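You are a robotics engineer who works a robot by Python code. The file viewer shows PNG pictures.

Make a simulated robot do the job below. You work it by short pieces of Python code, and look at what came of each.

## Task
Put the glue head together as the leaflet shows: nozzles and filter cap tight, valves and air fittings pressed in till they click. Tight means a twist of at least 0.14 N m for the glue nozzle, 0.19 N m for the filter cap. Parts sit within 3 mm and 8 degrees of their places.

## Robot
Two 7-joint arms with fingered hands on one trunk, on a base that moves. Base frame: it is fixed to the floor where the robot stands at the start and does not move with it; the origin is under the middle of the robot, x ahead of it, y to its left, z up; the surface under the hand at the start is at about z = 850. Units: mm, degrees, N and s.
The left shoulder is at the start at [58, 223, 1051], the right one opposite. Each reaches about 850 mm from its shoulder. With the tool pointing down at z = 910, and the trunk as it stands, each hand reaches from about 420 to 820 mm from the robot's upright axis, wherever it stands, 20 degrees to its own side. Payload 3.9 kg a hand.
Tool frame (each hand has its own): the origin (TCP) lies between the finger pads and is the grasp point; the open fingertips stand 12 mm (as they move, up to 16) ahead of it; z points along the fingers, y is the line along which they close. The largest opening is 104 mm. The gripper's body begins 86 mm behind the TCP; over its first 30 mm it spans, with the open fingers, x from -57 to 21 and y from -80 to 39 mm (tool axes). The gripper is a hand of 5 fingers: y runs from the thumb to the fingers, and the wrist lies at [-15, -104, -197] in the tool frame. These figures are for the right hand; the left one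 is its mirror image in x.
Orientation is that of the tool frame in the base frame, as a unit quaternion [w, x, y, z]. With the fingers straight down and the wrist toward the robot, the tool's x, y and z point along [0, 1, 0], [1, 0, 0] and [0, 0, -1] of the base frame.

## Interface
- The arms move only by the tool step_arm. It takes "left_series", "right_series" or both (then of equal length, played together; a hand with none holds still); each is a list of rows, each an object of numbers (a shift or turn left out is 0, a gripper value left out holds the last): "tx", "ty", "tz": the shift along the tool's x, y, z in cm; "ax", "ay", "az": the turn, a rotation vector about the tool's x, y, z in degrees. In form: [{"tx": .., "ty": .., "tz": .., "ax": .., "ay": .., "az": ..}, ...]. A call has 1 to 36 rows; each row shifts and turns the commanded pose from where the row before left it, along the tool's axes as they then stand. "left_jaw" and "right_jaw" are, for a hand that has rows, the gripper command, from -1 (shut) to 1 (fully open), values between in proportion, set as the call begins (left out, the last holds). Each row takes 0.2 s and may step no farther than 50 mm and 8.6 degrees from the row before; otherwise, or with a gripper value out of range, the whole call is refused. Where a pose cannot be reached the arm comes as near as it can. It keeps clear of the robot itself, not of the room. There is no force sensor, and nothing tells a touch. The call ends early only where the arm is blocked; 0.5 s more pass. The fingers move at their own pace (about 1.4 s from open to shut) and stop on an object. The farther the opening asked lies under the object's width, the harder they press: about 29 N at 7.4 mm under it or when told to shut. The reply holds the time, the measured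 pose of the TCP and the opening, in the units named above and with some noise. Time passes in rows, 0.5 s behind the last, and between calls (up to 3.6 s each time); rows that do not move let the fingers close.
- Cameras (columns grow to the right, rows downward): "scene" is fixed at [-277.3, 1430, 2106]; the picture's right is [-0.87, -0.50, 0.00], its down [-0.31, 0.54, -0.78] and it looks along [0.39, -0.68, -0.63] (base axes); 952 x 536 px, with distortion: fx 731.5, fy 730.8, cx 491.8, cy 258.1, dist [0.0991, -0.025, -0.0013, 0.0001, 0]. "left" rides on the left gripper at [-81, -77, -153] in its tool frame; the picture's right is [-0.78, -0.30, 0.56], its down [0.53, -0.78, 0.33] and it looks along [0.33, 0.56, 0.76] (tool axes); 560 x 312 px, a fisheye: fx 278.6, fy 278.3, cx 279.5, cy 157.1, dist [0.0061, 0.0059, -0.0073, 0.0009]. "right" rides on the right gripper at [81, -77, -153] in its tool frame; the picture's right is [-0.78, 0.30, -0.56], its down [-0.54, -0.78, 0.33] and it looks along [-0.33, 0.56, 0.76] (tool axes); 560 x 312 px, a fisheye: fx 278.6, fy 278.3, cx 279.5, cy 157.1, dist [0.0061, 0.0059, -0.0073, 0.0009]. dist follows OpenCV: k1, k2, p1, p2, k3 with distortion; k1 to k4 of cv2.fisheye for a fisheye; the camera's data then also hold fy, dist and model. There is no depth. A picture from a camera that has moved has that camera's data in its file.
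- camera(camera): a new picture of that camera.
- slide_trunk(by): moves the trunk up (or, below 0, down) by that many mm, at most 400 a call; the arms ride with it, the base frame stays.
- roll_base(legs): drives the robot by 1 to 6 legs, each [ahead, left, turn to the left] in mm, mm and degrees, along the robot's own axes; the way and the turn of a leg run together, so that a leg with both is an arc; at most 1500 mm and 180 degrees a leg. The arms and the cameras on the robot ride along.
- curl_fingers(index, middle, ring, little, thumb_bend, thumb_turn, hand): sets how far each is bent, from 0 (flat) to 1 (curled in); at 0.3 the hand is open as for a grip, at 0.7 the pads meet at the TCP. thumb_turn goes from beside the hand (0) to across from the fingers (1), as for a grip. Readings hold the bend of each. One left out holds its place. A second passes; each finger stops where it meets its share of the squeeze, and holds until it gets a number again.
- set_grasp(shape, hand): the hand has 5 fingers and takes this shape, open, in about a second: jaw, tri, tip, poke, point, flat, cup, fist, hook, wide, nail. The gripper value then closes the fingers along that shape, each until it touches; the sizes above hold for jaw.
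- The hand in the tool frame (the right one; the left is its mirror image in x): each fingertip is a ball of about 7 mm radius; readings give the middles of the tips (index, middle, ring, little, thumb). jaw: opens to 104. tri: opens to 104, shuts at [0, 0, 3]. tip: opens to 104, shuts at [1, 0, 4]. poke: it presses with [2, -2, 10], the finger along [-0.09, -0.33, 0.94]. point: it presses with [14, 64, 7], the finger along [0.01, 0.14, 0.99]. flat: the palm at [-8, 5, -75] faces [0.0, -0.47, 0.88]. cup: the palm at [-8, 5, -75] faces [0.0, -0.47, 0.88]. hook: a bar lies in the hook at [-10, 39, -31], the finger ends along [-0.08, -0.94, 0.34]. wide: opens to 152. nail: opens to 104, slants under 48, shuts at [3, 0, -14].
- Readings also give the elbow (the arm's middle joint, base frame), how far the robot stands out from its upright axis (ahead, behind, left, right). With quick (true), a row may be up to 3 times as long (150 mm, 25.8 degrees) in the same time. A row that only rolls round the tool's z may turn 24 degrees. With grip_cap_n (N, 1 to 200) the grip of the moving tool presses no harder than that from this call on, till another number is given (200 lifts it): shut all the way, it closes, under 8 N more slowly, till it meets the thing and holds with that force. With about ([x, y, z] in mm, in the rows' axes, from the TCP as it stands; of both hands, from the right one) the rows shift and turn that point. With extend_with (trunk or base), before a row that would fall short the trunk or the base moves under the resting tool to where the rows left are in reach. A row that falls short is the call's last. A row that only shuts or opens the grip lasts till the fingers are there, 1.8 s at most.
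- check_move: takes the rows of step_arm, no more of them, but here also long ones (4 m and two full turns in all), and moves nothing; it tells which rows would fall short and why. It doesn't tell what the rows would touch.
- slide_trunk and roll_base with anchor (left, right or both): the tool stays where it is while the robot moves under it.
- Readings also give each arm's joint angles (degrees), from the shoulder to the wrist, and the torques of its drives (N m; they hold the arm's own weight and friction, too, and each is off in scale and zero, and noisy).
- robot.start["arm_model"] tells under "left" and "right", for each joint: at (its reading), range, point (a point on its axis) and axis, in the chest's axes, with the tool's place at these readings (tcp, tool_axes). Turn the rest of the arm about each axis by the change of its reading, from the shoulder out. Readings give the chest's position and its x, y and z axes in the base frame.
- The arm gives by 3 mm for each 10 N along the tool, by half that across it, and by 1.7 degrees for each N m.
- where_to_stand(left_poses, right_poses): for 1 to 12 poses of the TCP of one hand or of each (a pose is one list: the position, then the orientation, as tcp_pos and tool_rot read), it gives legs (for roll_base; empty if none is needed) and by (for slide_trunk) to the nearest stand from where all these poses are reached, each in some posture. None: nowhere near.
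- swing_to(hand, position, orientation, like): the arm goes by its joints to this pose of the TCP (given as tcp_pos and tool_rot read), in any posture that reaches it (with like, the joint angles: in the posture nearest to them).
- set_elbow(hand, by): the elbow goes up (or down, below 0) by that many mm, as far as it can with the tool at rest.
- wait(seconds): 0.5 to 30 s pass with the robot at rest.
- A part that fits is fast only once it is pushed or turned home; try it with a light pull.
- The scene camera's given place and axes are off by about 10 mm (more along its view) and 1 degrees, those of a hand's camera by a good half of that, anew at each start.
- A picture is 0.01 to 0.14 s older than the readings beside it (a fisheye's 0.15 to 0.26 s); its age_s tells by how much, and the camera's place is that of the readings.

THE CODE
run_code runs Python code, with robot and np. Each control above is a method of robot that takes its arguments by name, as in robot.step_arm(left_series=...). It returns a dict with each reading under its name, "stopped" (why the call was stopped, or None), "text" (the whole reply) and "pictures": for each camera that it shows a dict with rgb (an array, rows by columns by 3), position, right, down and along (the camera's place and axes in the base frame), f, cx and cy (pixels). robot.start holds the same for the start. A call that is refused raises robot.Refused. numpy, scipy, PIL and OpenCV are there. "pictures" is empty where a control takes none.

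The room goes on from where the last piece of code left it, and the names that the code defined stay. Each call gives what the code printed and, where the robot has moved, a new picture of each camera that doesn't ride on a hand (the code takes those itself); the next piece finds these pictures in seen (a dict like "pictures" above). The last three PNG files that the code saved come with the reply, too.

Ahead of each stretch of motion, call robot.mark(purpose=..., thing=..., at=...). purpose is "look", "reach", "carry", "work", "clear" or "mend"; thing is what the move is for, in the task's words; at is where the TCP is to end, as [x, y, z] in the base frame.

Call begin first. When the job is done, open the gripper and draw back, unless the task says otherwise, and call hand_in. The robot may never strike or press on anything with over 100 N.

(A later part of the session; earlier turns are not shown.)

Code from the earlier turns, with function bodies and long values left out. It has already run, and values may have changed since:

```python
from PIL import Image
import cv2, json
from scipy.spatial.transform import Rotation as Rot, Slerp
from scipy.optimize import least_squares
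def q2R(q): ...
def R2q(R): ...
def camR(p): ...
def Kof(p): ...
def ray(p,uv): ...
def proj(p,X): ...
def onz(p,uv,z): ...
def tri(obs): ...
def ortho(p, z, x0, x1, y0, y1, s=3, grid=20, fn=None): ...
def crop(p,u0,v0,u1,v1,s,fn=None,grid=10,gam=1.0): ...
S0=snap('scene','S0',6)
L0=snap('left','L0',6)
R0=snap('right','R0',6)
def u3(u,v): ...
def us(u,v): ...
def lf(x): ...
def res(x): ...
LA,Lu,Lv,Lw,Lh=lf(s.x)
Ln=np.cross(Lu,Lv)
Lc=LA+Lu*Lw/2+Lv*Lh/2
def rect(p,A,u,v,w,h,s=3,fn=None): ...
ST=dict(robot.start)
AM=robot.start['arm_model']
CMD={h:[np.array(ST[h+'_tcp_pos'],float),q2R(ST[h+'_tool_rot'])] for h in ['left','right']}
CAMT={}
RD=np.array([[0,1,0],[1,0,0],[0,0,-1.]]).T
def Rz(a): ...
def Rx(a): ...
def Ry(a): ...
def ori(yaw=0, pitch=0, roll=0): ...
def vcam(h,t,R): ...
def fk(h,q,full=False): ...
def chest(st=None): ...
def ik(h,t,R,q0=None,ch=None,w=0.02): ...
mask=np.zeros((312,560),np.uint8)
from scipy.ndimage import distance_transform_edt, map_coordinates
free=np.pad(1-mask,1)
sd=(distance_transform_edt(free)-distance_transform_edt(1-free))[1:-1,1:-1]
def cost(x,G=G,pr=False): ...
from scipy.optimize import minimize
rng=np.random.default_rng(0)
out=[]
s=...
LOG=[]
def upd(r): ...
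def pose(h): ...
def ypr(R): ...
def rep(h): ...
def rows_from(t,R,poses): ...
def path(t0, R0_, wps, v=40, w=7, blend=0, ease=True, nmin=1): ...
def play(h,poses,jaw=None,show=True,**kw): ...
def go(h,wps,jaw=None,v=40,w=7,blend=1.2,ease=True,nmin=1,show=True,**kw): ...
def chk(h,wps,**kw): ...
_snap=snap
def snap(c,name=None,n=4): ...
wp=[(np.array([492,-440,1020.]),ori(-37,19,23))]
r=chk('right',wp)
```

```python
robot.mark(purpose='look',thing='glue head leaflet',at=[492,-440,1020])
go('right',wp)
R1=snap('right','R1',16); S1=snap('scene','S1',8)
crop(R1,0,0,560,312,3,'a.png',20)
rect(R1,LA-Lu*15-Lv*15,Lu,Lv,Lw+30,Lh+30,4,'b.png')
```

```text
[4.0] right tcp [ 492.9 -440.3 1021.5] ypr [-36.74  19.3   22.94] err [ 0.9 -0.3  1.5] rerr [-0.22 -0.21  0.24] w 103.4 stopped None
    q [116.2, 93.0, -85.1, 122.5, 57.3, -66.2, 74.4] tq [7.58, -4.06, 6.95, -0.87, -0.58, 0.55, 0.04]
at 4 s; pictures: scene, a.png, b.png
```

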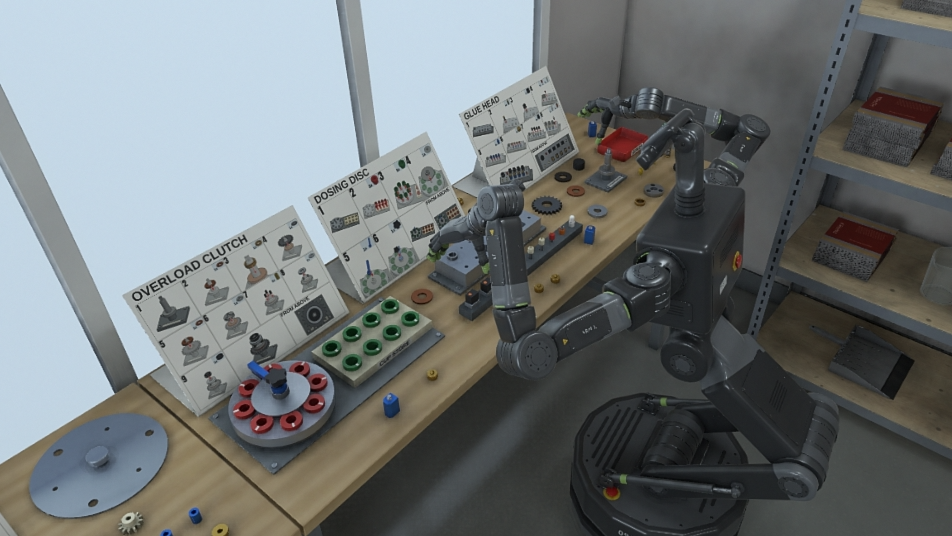

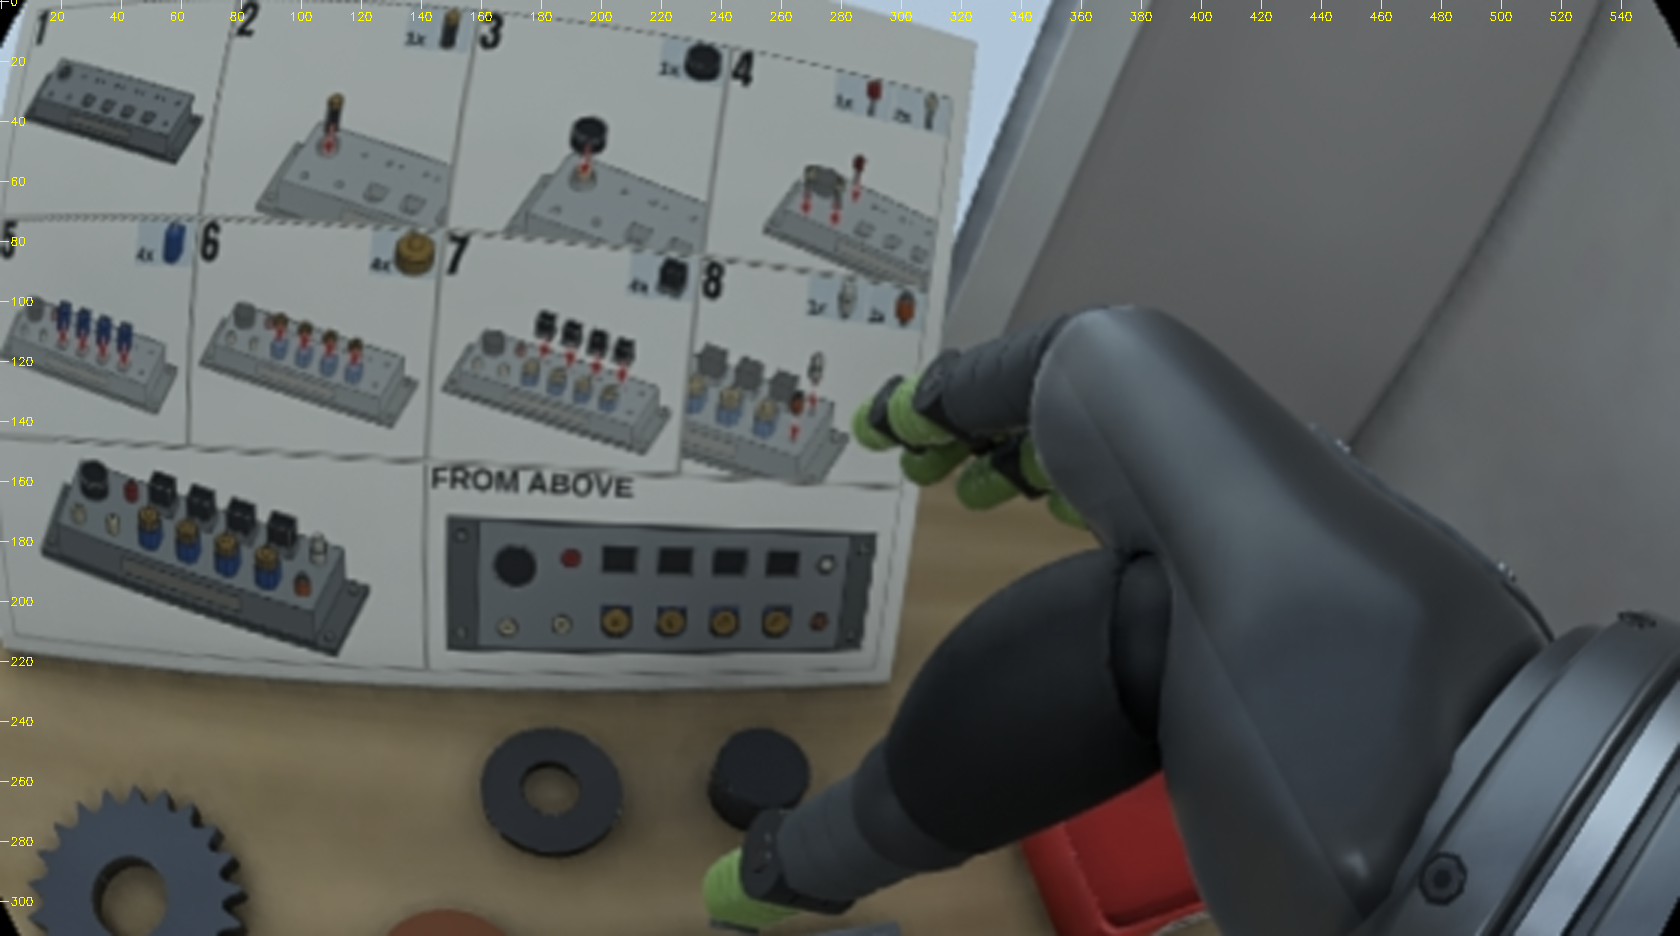

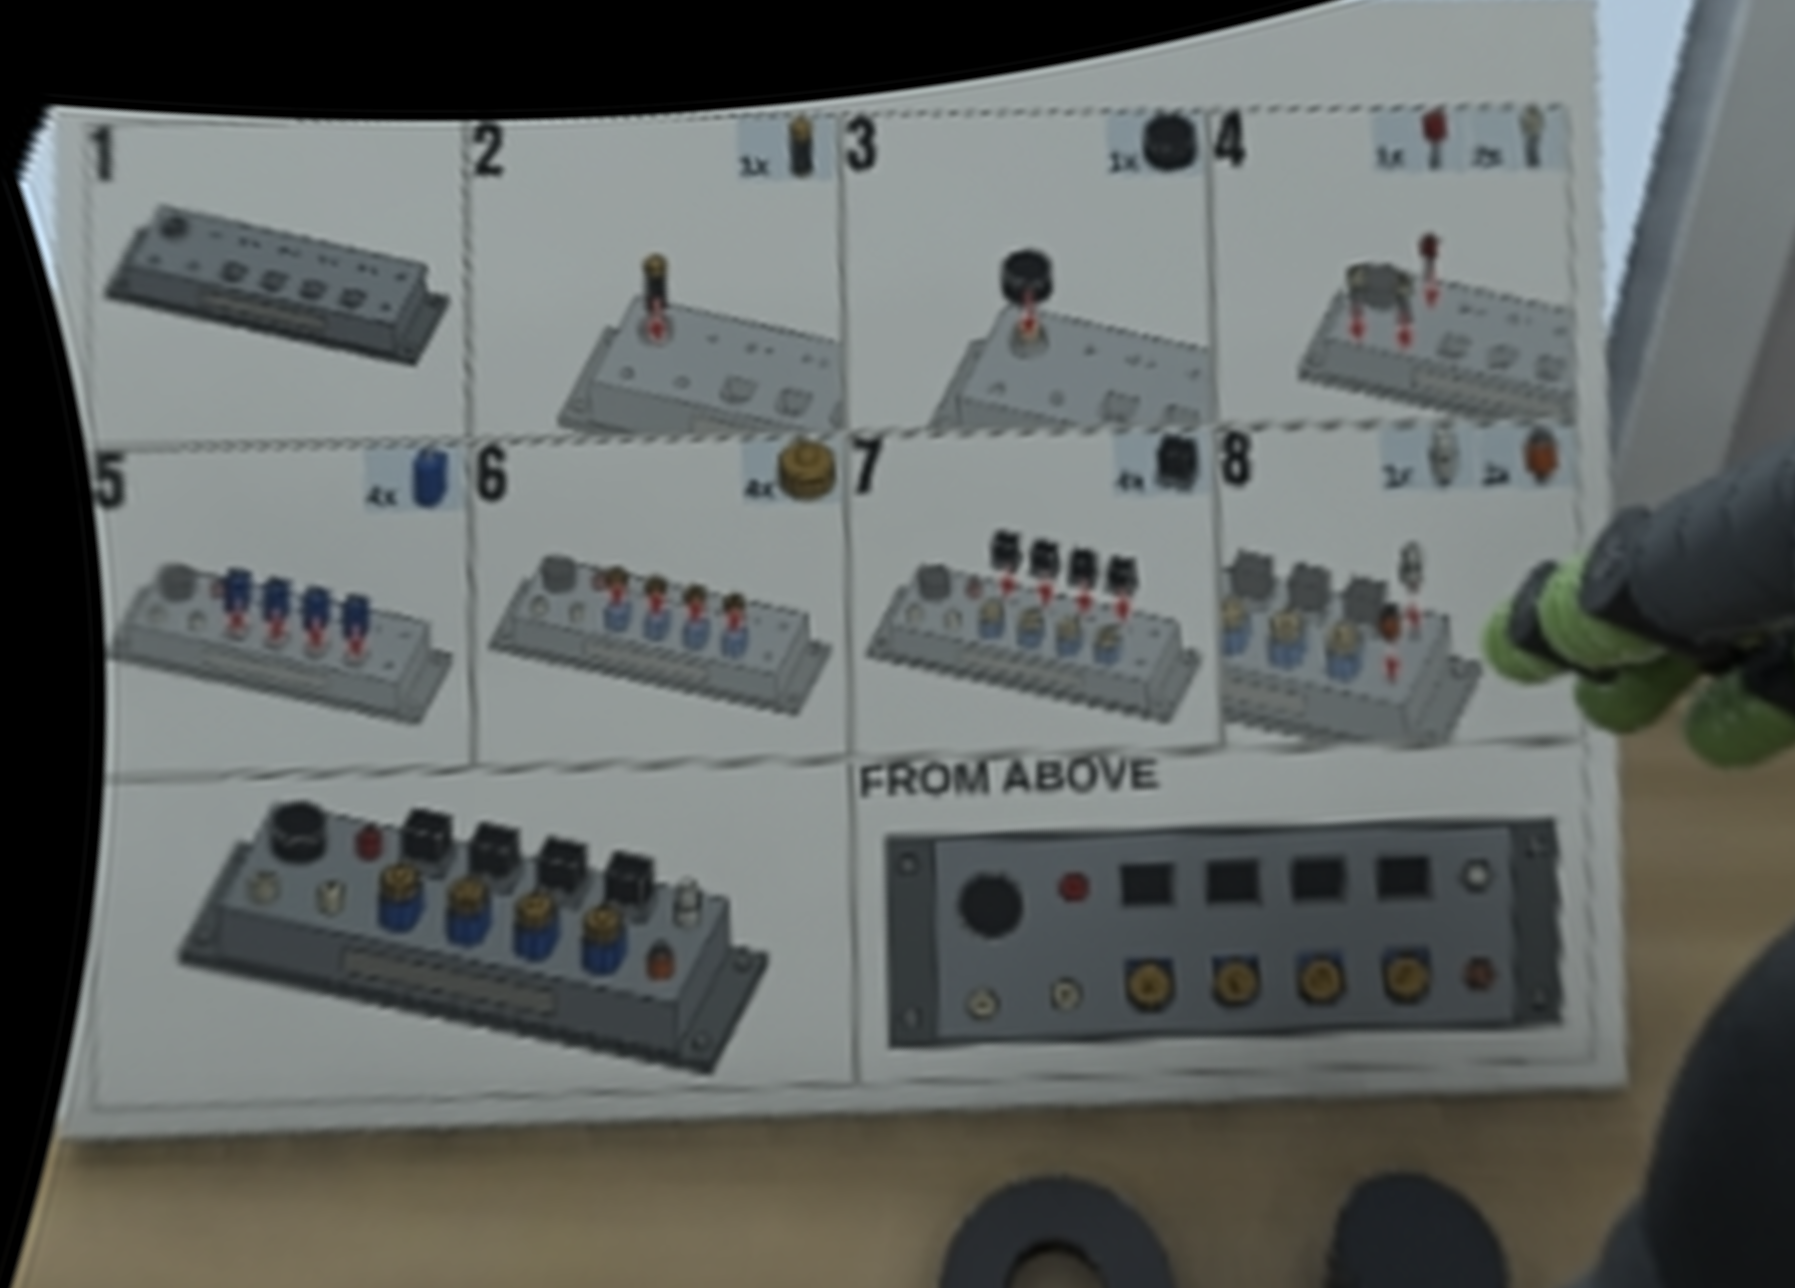

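```python
crop(S1,540,100,720,260,9,'a.png',10,0.8)
im=rect(R1,LA-Lu*15-Lv*15,Lu,Lv,Lw+30,Lh+30,8)
a=np.hstack([im[200:900,1100:1700],im[200:900,1900:2450],im[200:900,2600:3200]]); 
Image.fromarray(np.clip(a*1.5,0,255).astype(np.uint8)).save('b.png')
crop(S1,0,330,480,536,4,'c.png',20,0.8)
```

```text
at 4 s; pictures: a.png, b.png, c.png
```

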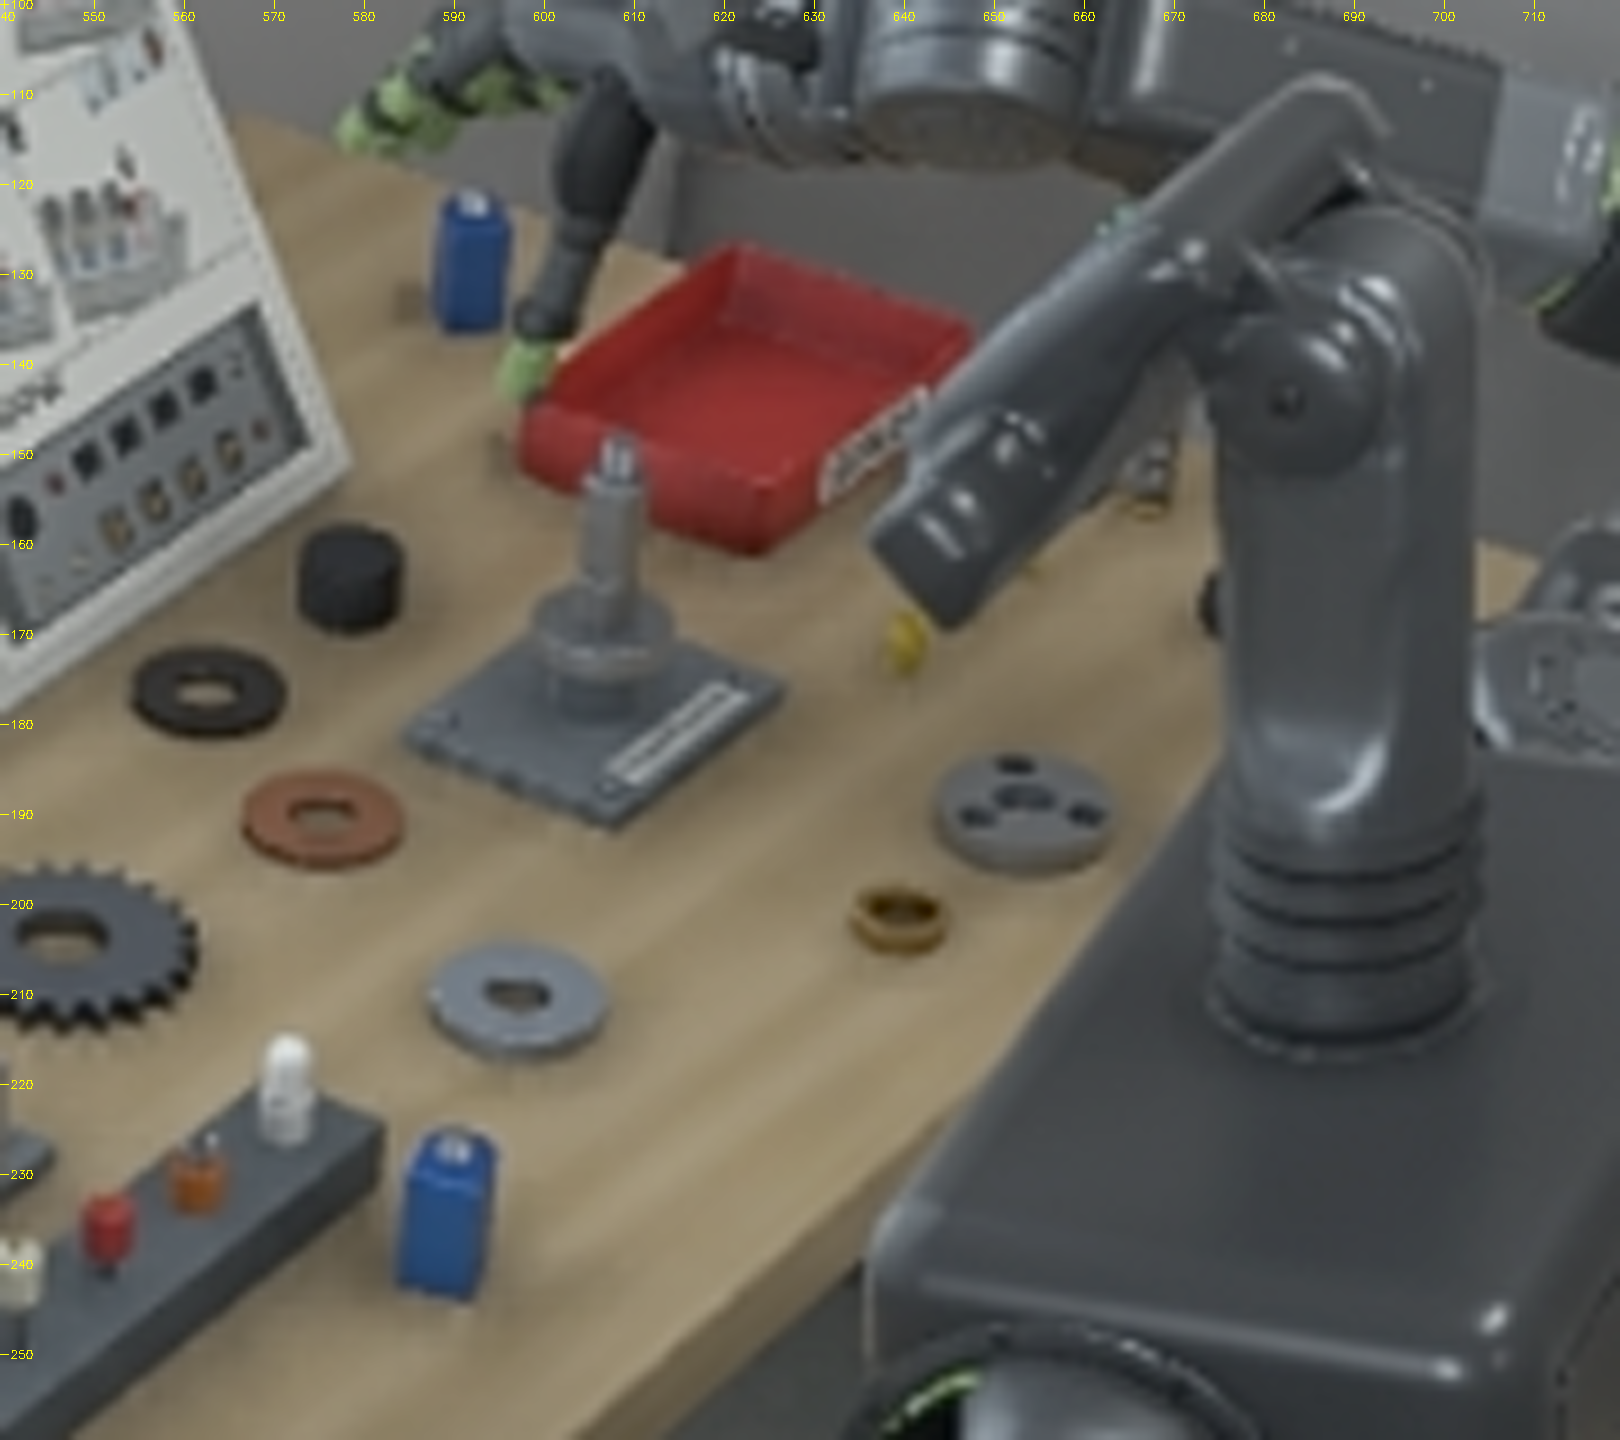

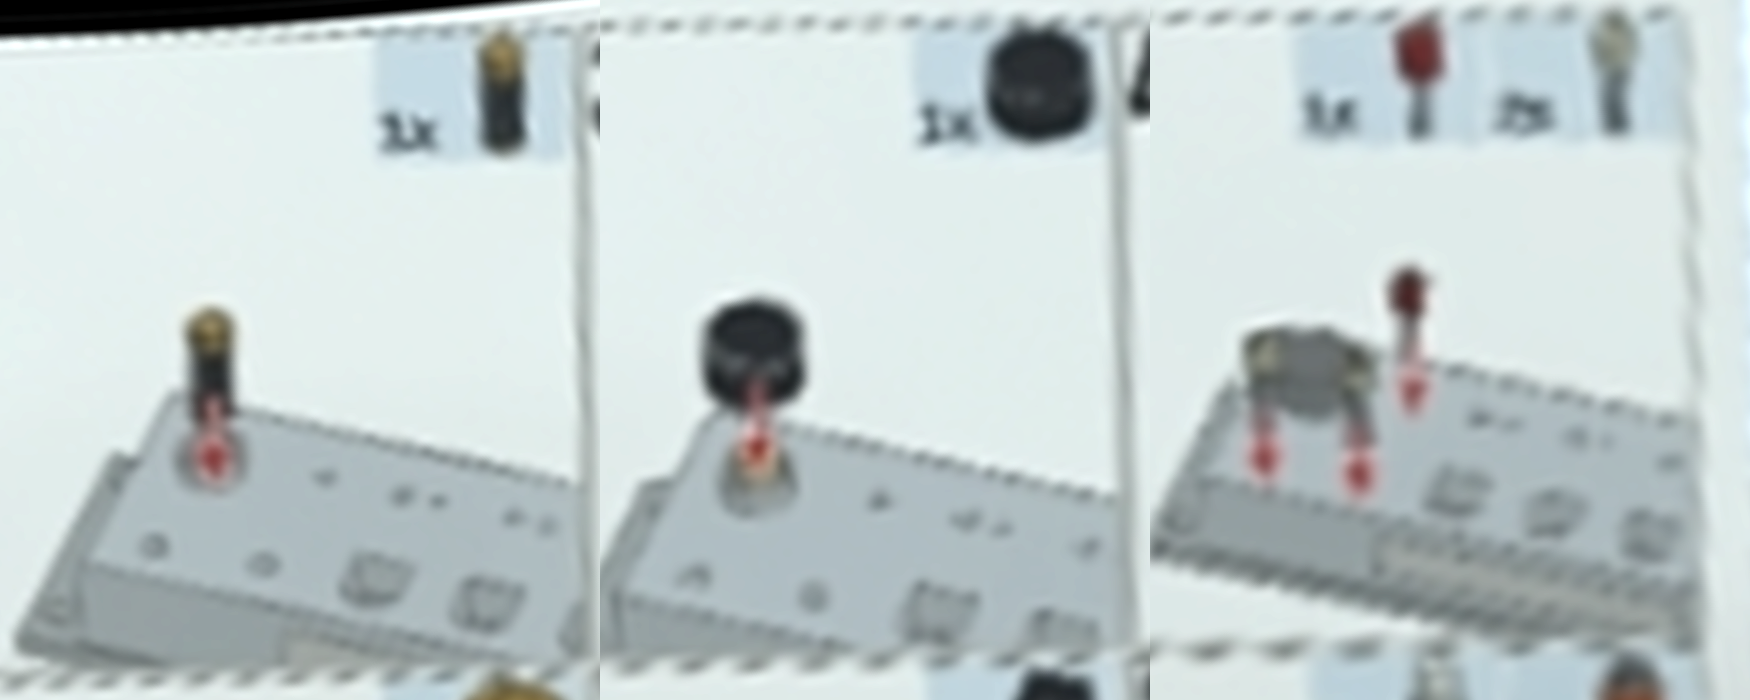

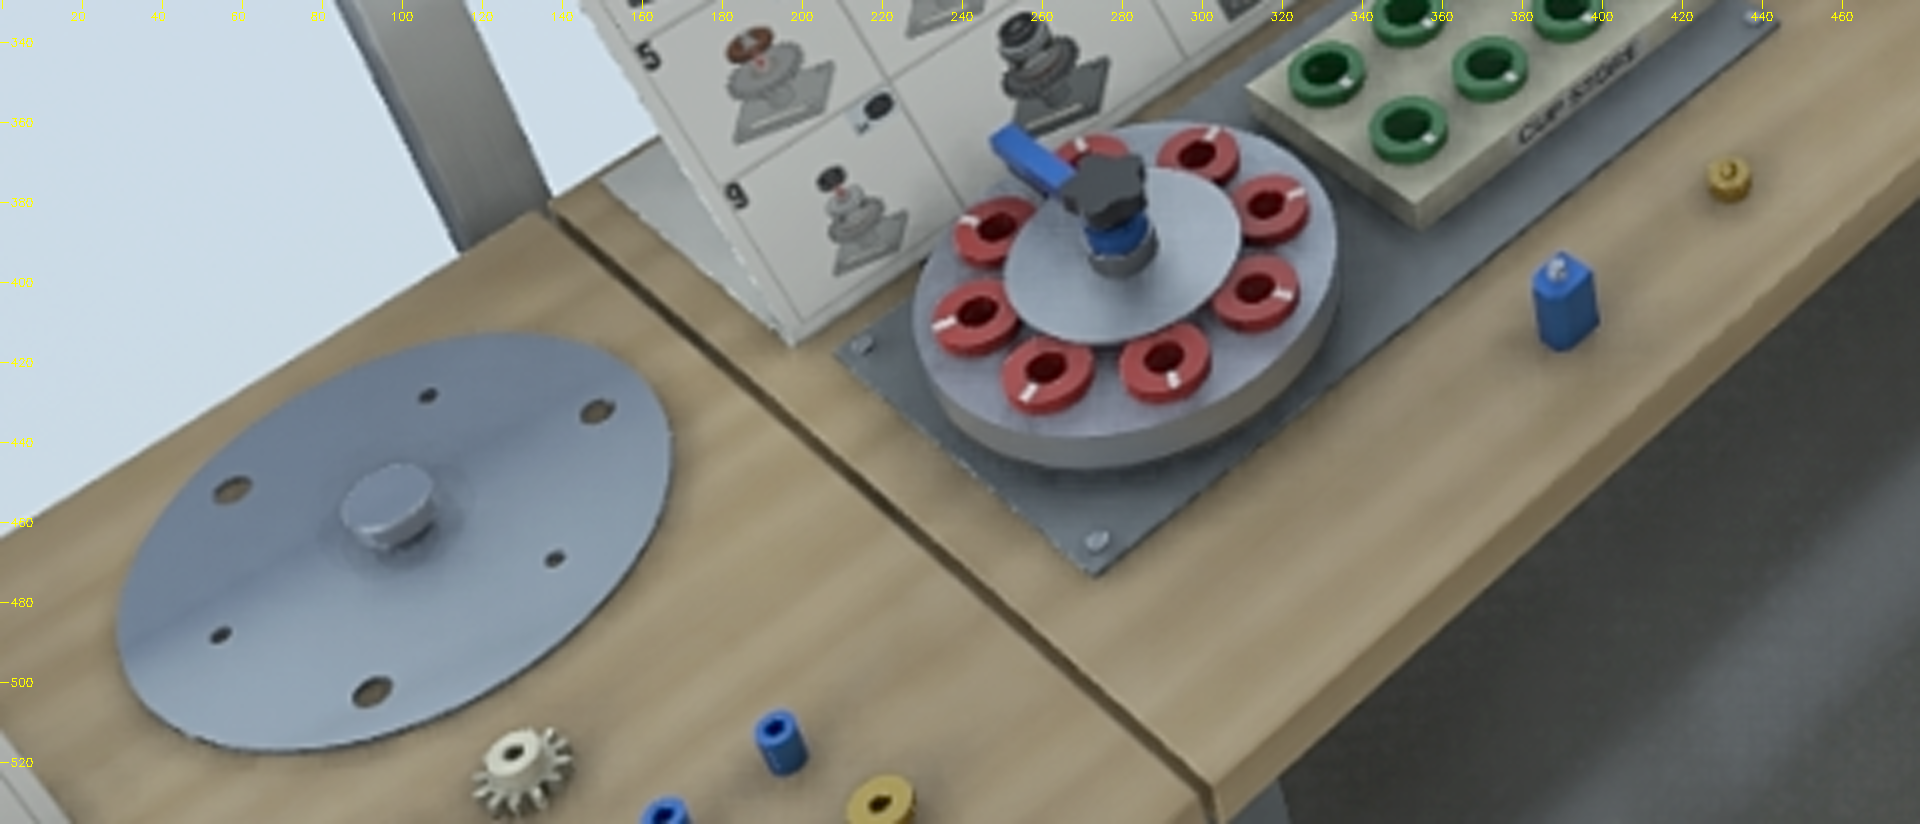

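```python
for nm,uv in dict(filt=(667,156),nut=(677,168),yel=(640,173.5),yel2=(654,163),cap=(578.5,166),blue4=(591.5,135),blue3=(588.5,241),blueL=(391.5,412),nozL=(432,377),tray=(623,161),tray2=(597.5,152),clutch=(606,178),disc=(653.5,191)).items():
    print(nm,onz(S1,uv,850))
crop(S1,630,130,700,185,20,'a.png',5,0.9)
crop(S0,630,130,700,185,20,'b.png',5,0.9)
print(ST['chest position'],ST['chest axes'],ST['stands out'],ST['robot x, y, heading'])
```

```text
filt [[ 263.   -676.42  850.  ]]
nut [[ 210.34 -620.87  850.  ]]
yel [[ 301.02 -532.76  850.  ]]
yel2 [[ 284.66 -614.44  850.  ]]
cap [[ 489.63 -478.67  850.  ]]
blue4 [[ 534.78 -684.25  850.  ]]
blue3 [[ 298.86 -128.04  850.  ]]
blueL [[421.92 642.88 850.  ]]
nozL [[401.14 516.2  850.  ]]
tray [[ 376.41 -577.48  850.  ]]
tray2 [[ 471.41 -589.65  850.  ]]
clutch [[ 384.37 -455.76  850.  ]]
disc [[ 229.01 -458.34  850.  ]]
[17.8, -0.1, 1058.0] [[0.9862, 0.0, -0.1655], [0.0, 1.0, 0.0002], [0.1655, -0.0002, 0.9862]] [554.0, 424.0, 598.0, 617.0] [-0.6, 2.4, 0.0]
at 4 s; pictures: a.png, b.png
```

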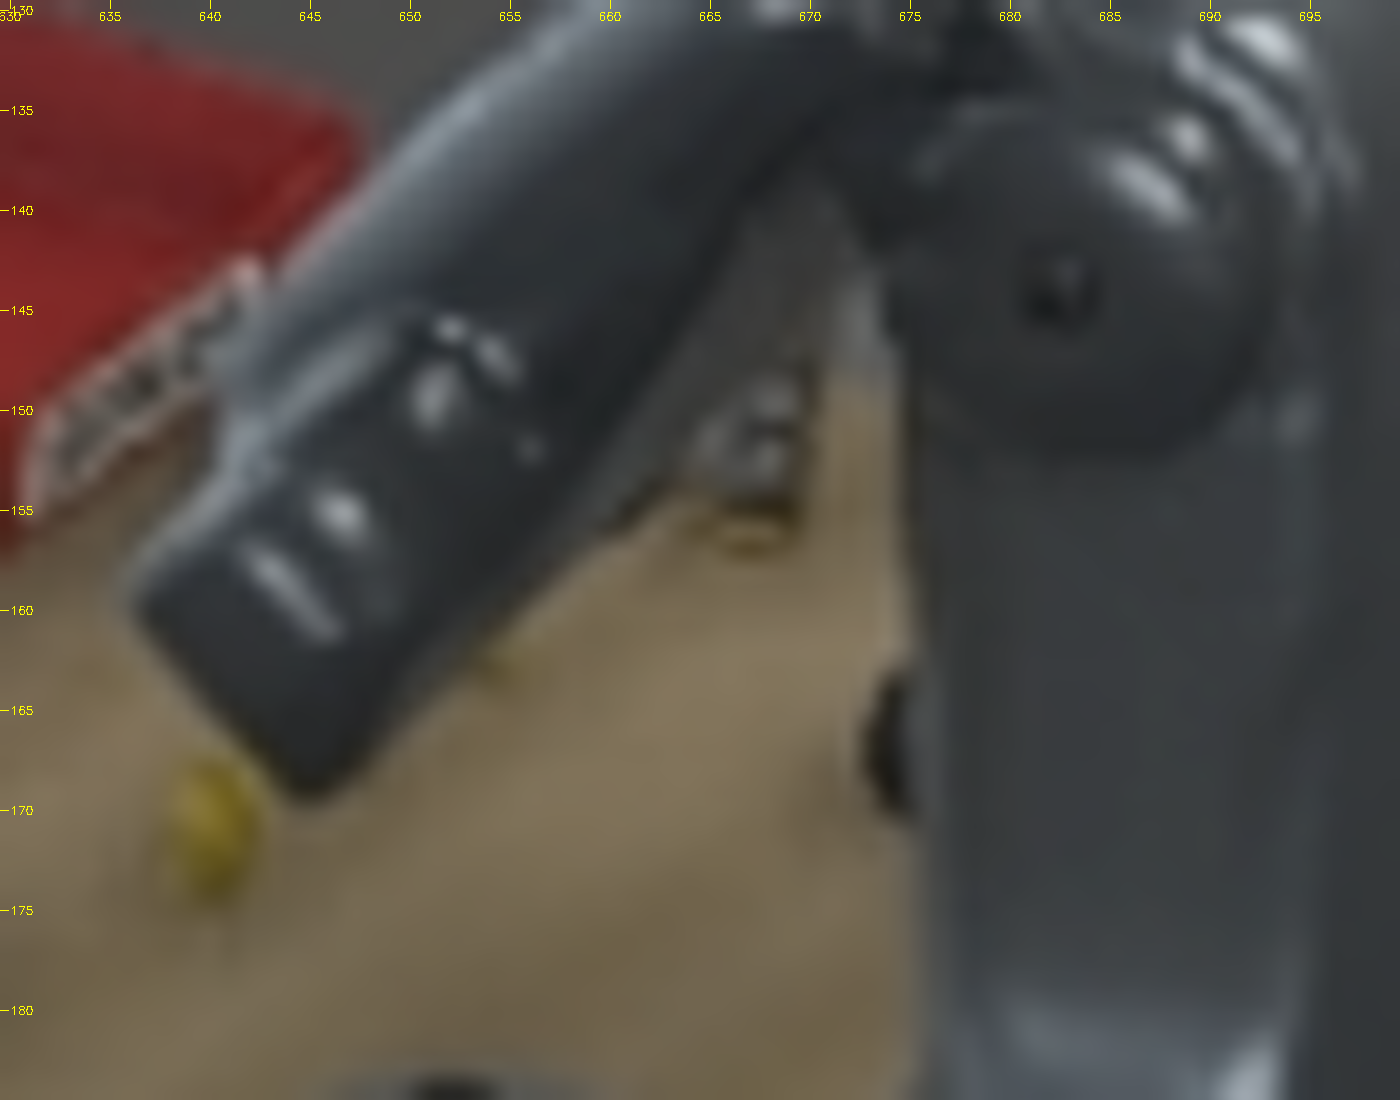

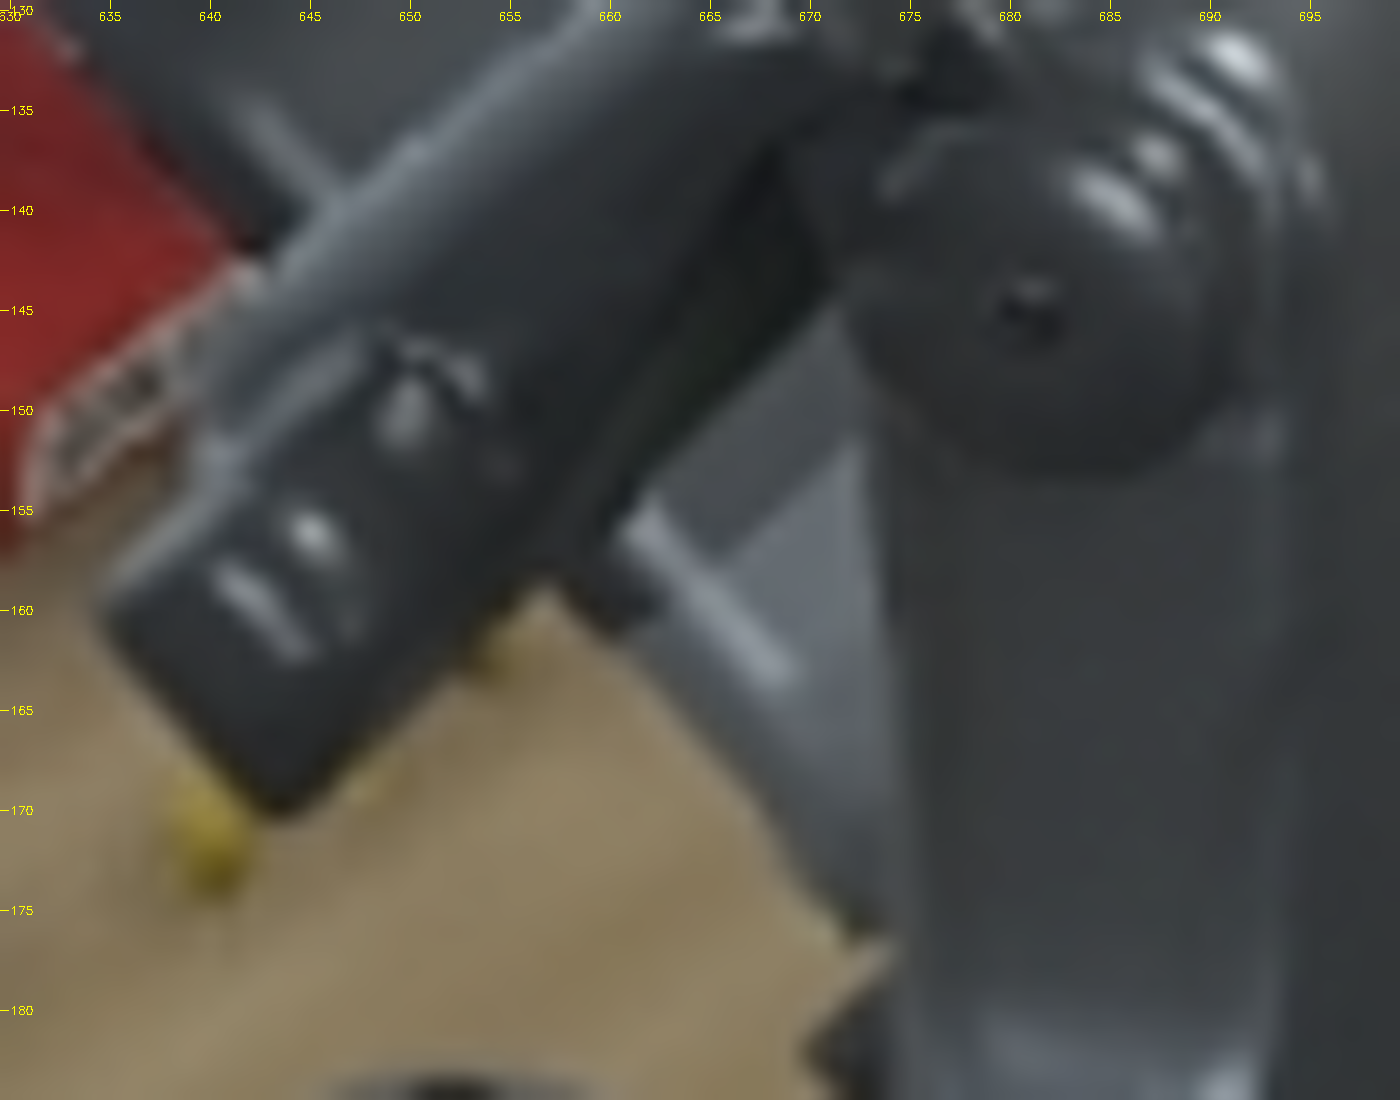

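```python
print('shelf post',[ (z,onz(S1,(752,335),z)[0]) for z in (0,50,100,150)])
# post as a vertical line: two pixels on it
for z in (0,100,200): 
    P=onz(S1,(752,335),z)[0]; print(P,proj(S1,[P+[0,0,k] for k in (500,1000,1400)]))
print('table end',onz(S1,[(566,113),(615,128),(672,148),(710,161)],850))
ps=[robot.camera(camera='right')['pictures']['right'] for i in range(6)]
print(np.array([np.r_[p['position'],p['along']*100] for p in ps]))
for yaw in (-90,-60,-45,-30,0):
    q,e=ik('right',np.array([263,-676,900.]),ori(yaw)); c,C=chest(); print(yaw,q,round(e,1),c+C@fk('right',q,True)[2][3])
for h,P in (('right',[585,185,950]),('left',[585,185,950]),('right',[530,105,960]),('left',[530,105,960]),('right',[508,-35,960]),('left',[508,-35,960])):
    ok=[]
    for sg in (1,-1):
        q=None; q,e=ik(h,np.array(P,float),ori(0))
        for yaw in range(0,181*sg,15*sg):
            q,e=ik(h,np.array(P,float),ori(yaw),q,w=0.005)
            if e<1: ok.append(yaw)
            else: break
    print(h,P,min(ok),max(ok))
```

```text
shelf post [(0, array([-131.2 , -933.23,    0.  ])), (50, array([-134.67, -877.13,   50.  ])), (100, array([-138.14, -821.02,  100.  ])), (150, array([-141.61, -764.91,  150.  ]))]
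[-131.2  -933.23    0.  ] [[783.28 235.68]
 [824.72 108.44]
 [869.2  -24.11]]
[-138.14 -821.02  100.  ] [[785.07 230.1 ]
 [829.62  93.69]
 [878.37 -51.09]]
[-145.08 -708.8   200.  ] [[787.07 223.85]
 [835.22  76.86]
 [889.09 -82.51]]
table end [[ 679.54 -785.85  850.  ]
 [ 483.39 -769.01  850.  ]
 [ 265.95 -733.53  850.  ]
 [ 132.21 -712.93  850.  ]]
[[ 399.1  -351.1  1158.6    63.41  -48.55  -60.17]
 [ 399.1  -351.1  1158.6    63.41  -48.55  -60.17]
 [ 399.1  -351.1  1158.6    63.41  -48.55  -60.17]
 [ 399.1  -351.1  1158.6    63.41  -48.55  -60.17]
 [ 399.1  -351.1  1158.6    63.41  -48.55  -60.17]
 [ 399.1  -351.1  1158.6    63.41  -48.55  -60.17]]
-90 [106.67 111.9  -86.   109.    53.55 -97.02  81.03] 0.0 [ -47.35 -536.49 1039.26]
-60 [107.02 119.85 -84.99 109.43  62.26 -77.63  49.49] 0.0 [ -89.05 -519.13 1033.46]
-45 [109.52 121.93 -85.6  106.57  70.36 -71.46  30.  ] 0.0 [ -98.55 -513.62 1025.12]
-30 [114.91 122.32 -87.2  101.92  79.4  -70.56   8.73] 0.0 [ -97.12 -512.55 1009.71]
0 [128.14 118.58 -91.52  88.6   94.14 -81.25 -30.4 ] 0.0 [ -66.14 -522.22  983.66]
right [585, 185, 950] 0 90
left [585, 185, 950] -135 120
right [530, 105, 960] -60 135
left [530, 105, 960] -180 135
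right [508, -35, 960] -135 180
left [508, -35, 960] -165 105
at 4 s; pictures: none, as the robot has not moved
```

```python
t,R=R1['tcp'],R1['R']; print(R.T@(R1['position']-t), np.degrees(Rot.from_matrix((R.T@camR(R1))@CAMT['right'][1].T).as_rotvec()))
robot.mark(purpose='reach',thing='filter',at=[255,-670,985])
r=upd(robot.set_grasp(shape='tri',hand='right')); print(r['text'])
wp=[(np.array([255,-670,985.]),ori(-55))]
go('right',[(np.array([400,-540,1040.]),ori(-44,11,13))]+wp,jaw=0.0,blend=3)
print(ST['right_fingertips'],ST['right_bend'])
R2=snap('right','R2',8); S2=snap('scene','S2',4)
t,R=R2['tcp'],R2['R']; print(R.T@(R2['position']-t), np.degrees(Rot.from_matrix((R.T@camR(R2))@CAMT['right'][1].T).as_rotvec()))
crop(R2,0,0,560,312,3,'a.png',20)
```

```text
[  81.16  -75.98 -152.29] [0.03 0.19 0.18]
time: 5.0
left_tcp_pos: [422.6, 388.4, 1104.7]
left_tool_rot: [0.0, 0.707, 0.707, -0.001]
left_width: 103.7
left_shape: jaw
left_bend: [0.3, 0.3, 0.3, 0.3, 0.3, 0.97]
left_fingertips: [[-6.4, 57.8, 2.8], [10.8, 58.6, 4.1], [28.3, 59.7, 0.2], [44.0, 57.0, -18.5], [-0.9, -58.8, 2.1]]
left_joint angles: [92.3, 67.4, -26.4, 107.6, 80.7, -114.9, 29.2]
left_joint torques: [9.39, 1.84, 4.74, -0.54, -0.29, 0.61, -0.01]
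left_elbow: [190.5, 523.2, 1052.8]
right_tcp_pos: [492.7, -439.5, 1021.8]
right_tool_rot: [0.059, 0.849, 0.463, 0.249]
right_width: 102.2
right_shape: tri
right_bend: [0.31, 0.3, 0.94, 0.93, 0.3, 0.97]
right_fingertips: [[8.5, 57.5, 3.8], [-8.7, 59.2, 3.8], [-25.7, -7.7, -52.8], [-35.9, -9.2, -56.0], [0.1, -59.8, 1.8]]
right_joint angles: [116.2, 93.1, -85.1, 122.7, 57.4, -66.3, 74.5]
right_joint torques: [6.73, -3.56, 6.1, -0.75, -0.66, 0.62, -0.03]
right_elbow: [59.3, -551.5, 1054.0]
trunk travel left (down, up): [-175.0, 216.0]
robot x, y, heading: [-0.6, 2.4, 0.0]
stands out: [554.0, 424.0, 598.0, 617.0]
chest position: [17.8, -0.1, 1058.0]
chest axes: [[0.9862, 0.0, -0.1655], [0.0, 1.0, 0.0002], [0.1655, -0.0002, 0.9862]]
[7.5] right tcp [ 255.1 -672.6  986.7] ypr [-54.83   0.18   0.18] err [ 0.1 -2.6  1.7] rerr [-0.04 -0.25  0.17] w 51.1 stopped None
    q [121.9, 114.9, -75.8, 105.3, 64.7, -96.2, 34.7] tq [-0.28, -6.97, 5.93, 0.42, -0.37, 0.55, 0.03]
[[8.4, 33.0, 3.6], [-7.9, 32.7, 3.1], [-25.4, -6.8, -54.3], [-37.2, -7.6, -61.0], [-0.1, -34.0, 2.4]] [0.5, 0.5, 0.95, 0.96, 0.5, 1.0]
[  81.22  -76.59 -154.28] [-0.08  0.15  0.24]
at 8 s; pictures: scene, a.png
```

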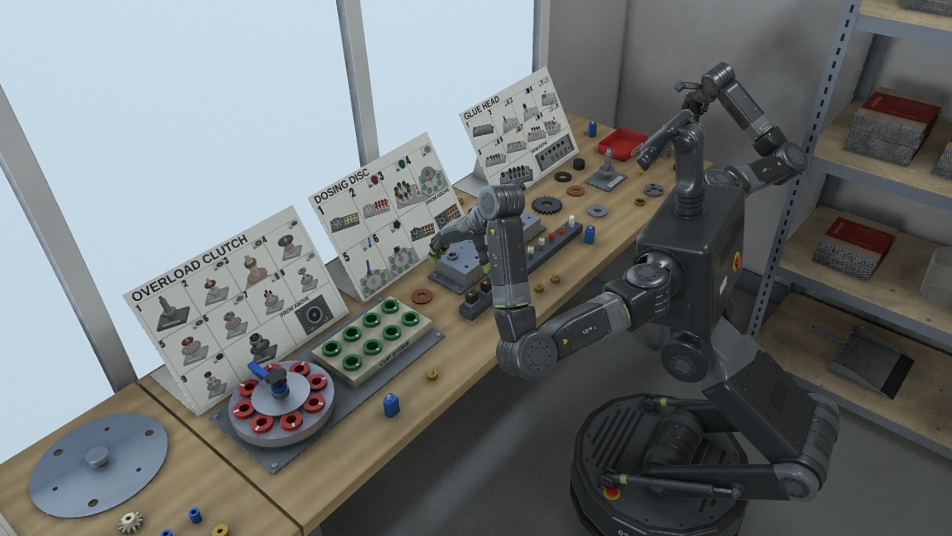

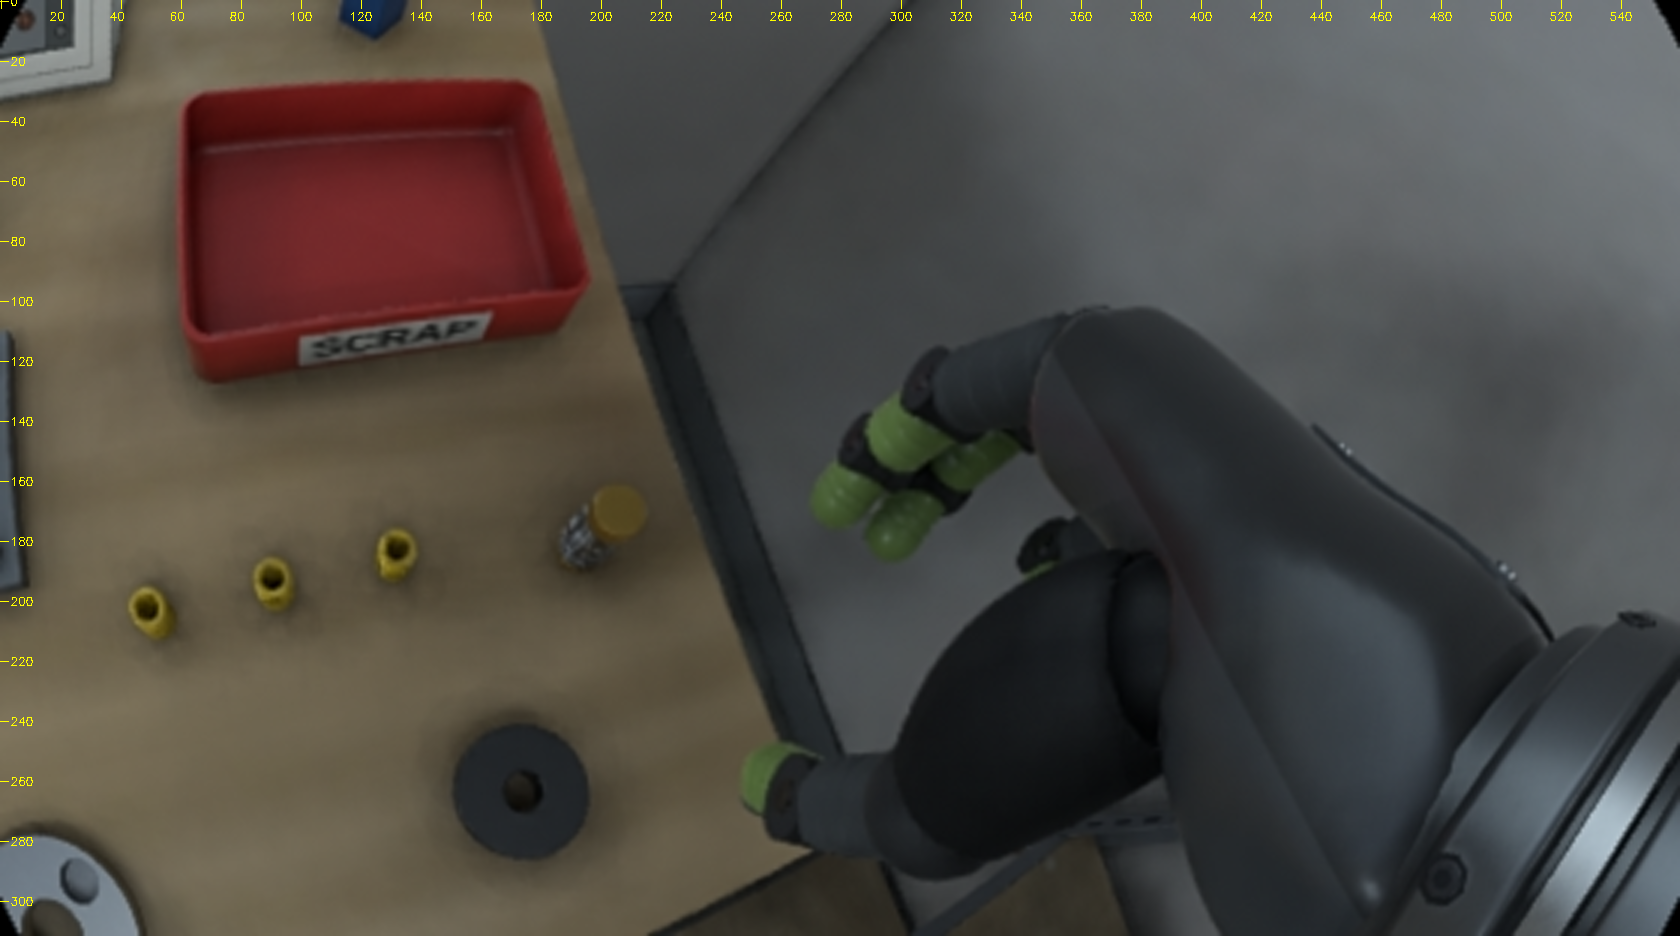

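```python
def sphere_outline(p,C,r,n=40):
    d=C-p['position']; D=np.linalg.norm(d); d=d/D; a=np.cross(d,[0,0,1.]); a/=np.linalg.norm(a); b=np.cross(d,a)
    th=np.linspace(0,2*np.pi,n); k=r/D; rr=r*np.sqrt(1-k*k)
    return C-d*r*k+rr*(np.cos(th)[:,None]*a+np.sin(th)[:,None]*b)
def circ(C,r,n=48,R=np.eye(3)):
    th=np.linspace(0,2*np.pi,n); return np.array(C,float)+r*np.stack([np.cos(th),np.sin(th),0*th],1)@R.T
def over(p,box,s,curves=(),fn=None,gam=0.8,grid=10,pts=()):
    u0,v0,u1,v1=[int(round(b)) for b in box]
    src=p.get('rgbf',p['rgb']).astype(np.float32)
    M=np.array([[1/s,0,u0-.5+.5/s],[0,1/s,v0-.5+.5/s]])
    im=cv2.warpAffine(src,M,((u1-u0)*s,(v1-v0)*s),flags=cv2.INTER_LANCZOS4|cv2.WARP_INVERSE_MAP)
    im=np.clip(im,0,255)/255; im=im**gam; im=np.clip(im/max(np.percentile(im,99.8),.4),0,1); im=(255*im).astype(np.uint8).copy()
    cols=[(255,0,255),(0,255,255),(255,255,0),(255,60,60),(60,255,60),(255,255,255)]
    for i,c in enumerate(curves):
        col=cols[0]
        if isinstance(c,tuple): c,ci=c; col=cols[ci]
        uv=(proj(p,c)-[u0,v0]+.5)*s-.5
        cv2.polylines(im,[np.round(uv*16).astype(np.int32)],False,col,1,cv2.LINE_AA,4)
    for q in pts:
        a=(np.array(q)-[u0,v0]+.5)*s-.5; cv2.drawMarker(im,(int(round(a[0])),int(round(a[1]))),(0,255,255),cv2.MARKER_CROSS,9,1)
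    if grid:
        for u in range(int(np.ceil(u0/grid)*grid),u1,grid):
            a=int((u-u0+.5)*s); cv2.line(im,(a,0),(a,8),(255,255,0),1); cv2.putText(im,str(u),(a-12,20),0,.38,(255,255,0),1)
        for v in range(int(np.ceil(v0/grid)*grid),v1,grid):
            a=int((v-v0+.5)*s); cv2.line(im,(0,a),(8,a),(255,255,0),1); cv2.putText(im,str(v),(10,a+4),0,.38,(255,255,0),1)
    if fn: Image.fromarray(im).save(fn)
    return im
def tcp_of(p):
    c,Rc=CAMT[p['cam']]; R=camR(p)@Rc.T; return p['position']-R@c,R
def tipcurves(p,r=7,idx=(0,1,4)):
    t,R=tcp_of(p); return [sphere_outline(p,t+R@p['tips'][i],r) for i in idx]
over(R2,(170,130,330,290),8,tipcurves(R2),'a.png')
over(R1,(220,110,380,312),7,tipcurves(R1,idx=range(5)),'b.png')
over(L0,(190,110,350,312),7,tipcurves(L0,idx=range(5)),'c.png')
```

```text
at 8 s; pictures: a.png, b.png, c.png
```

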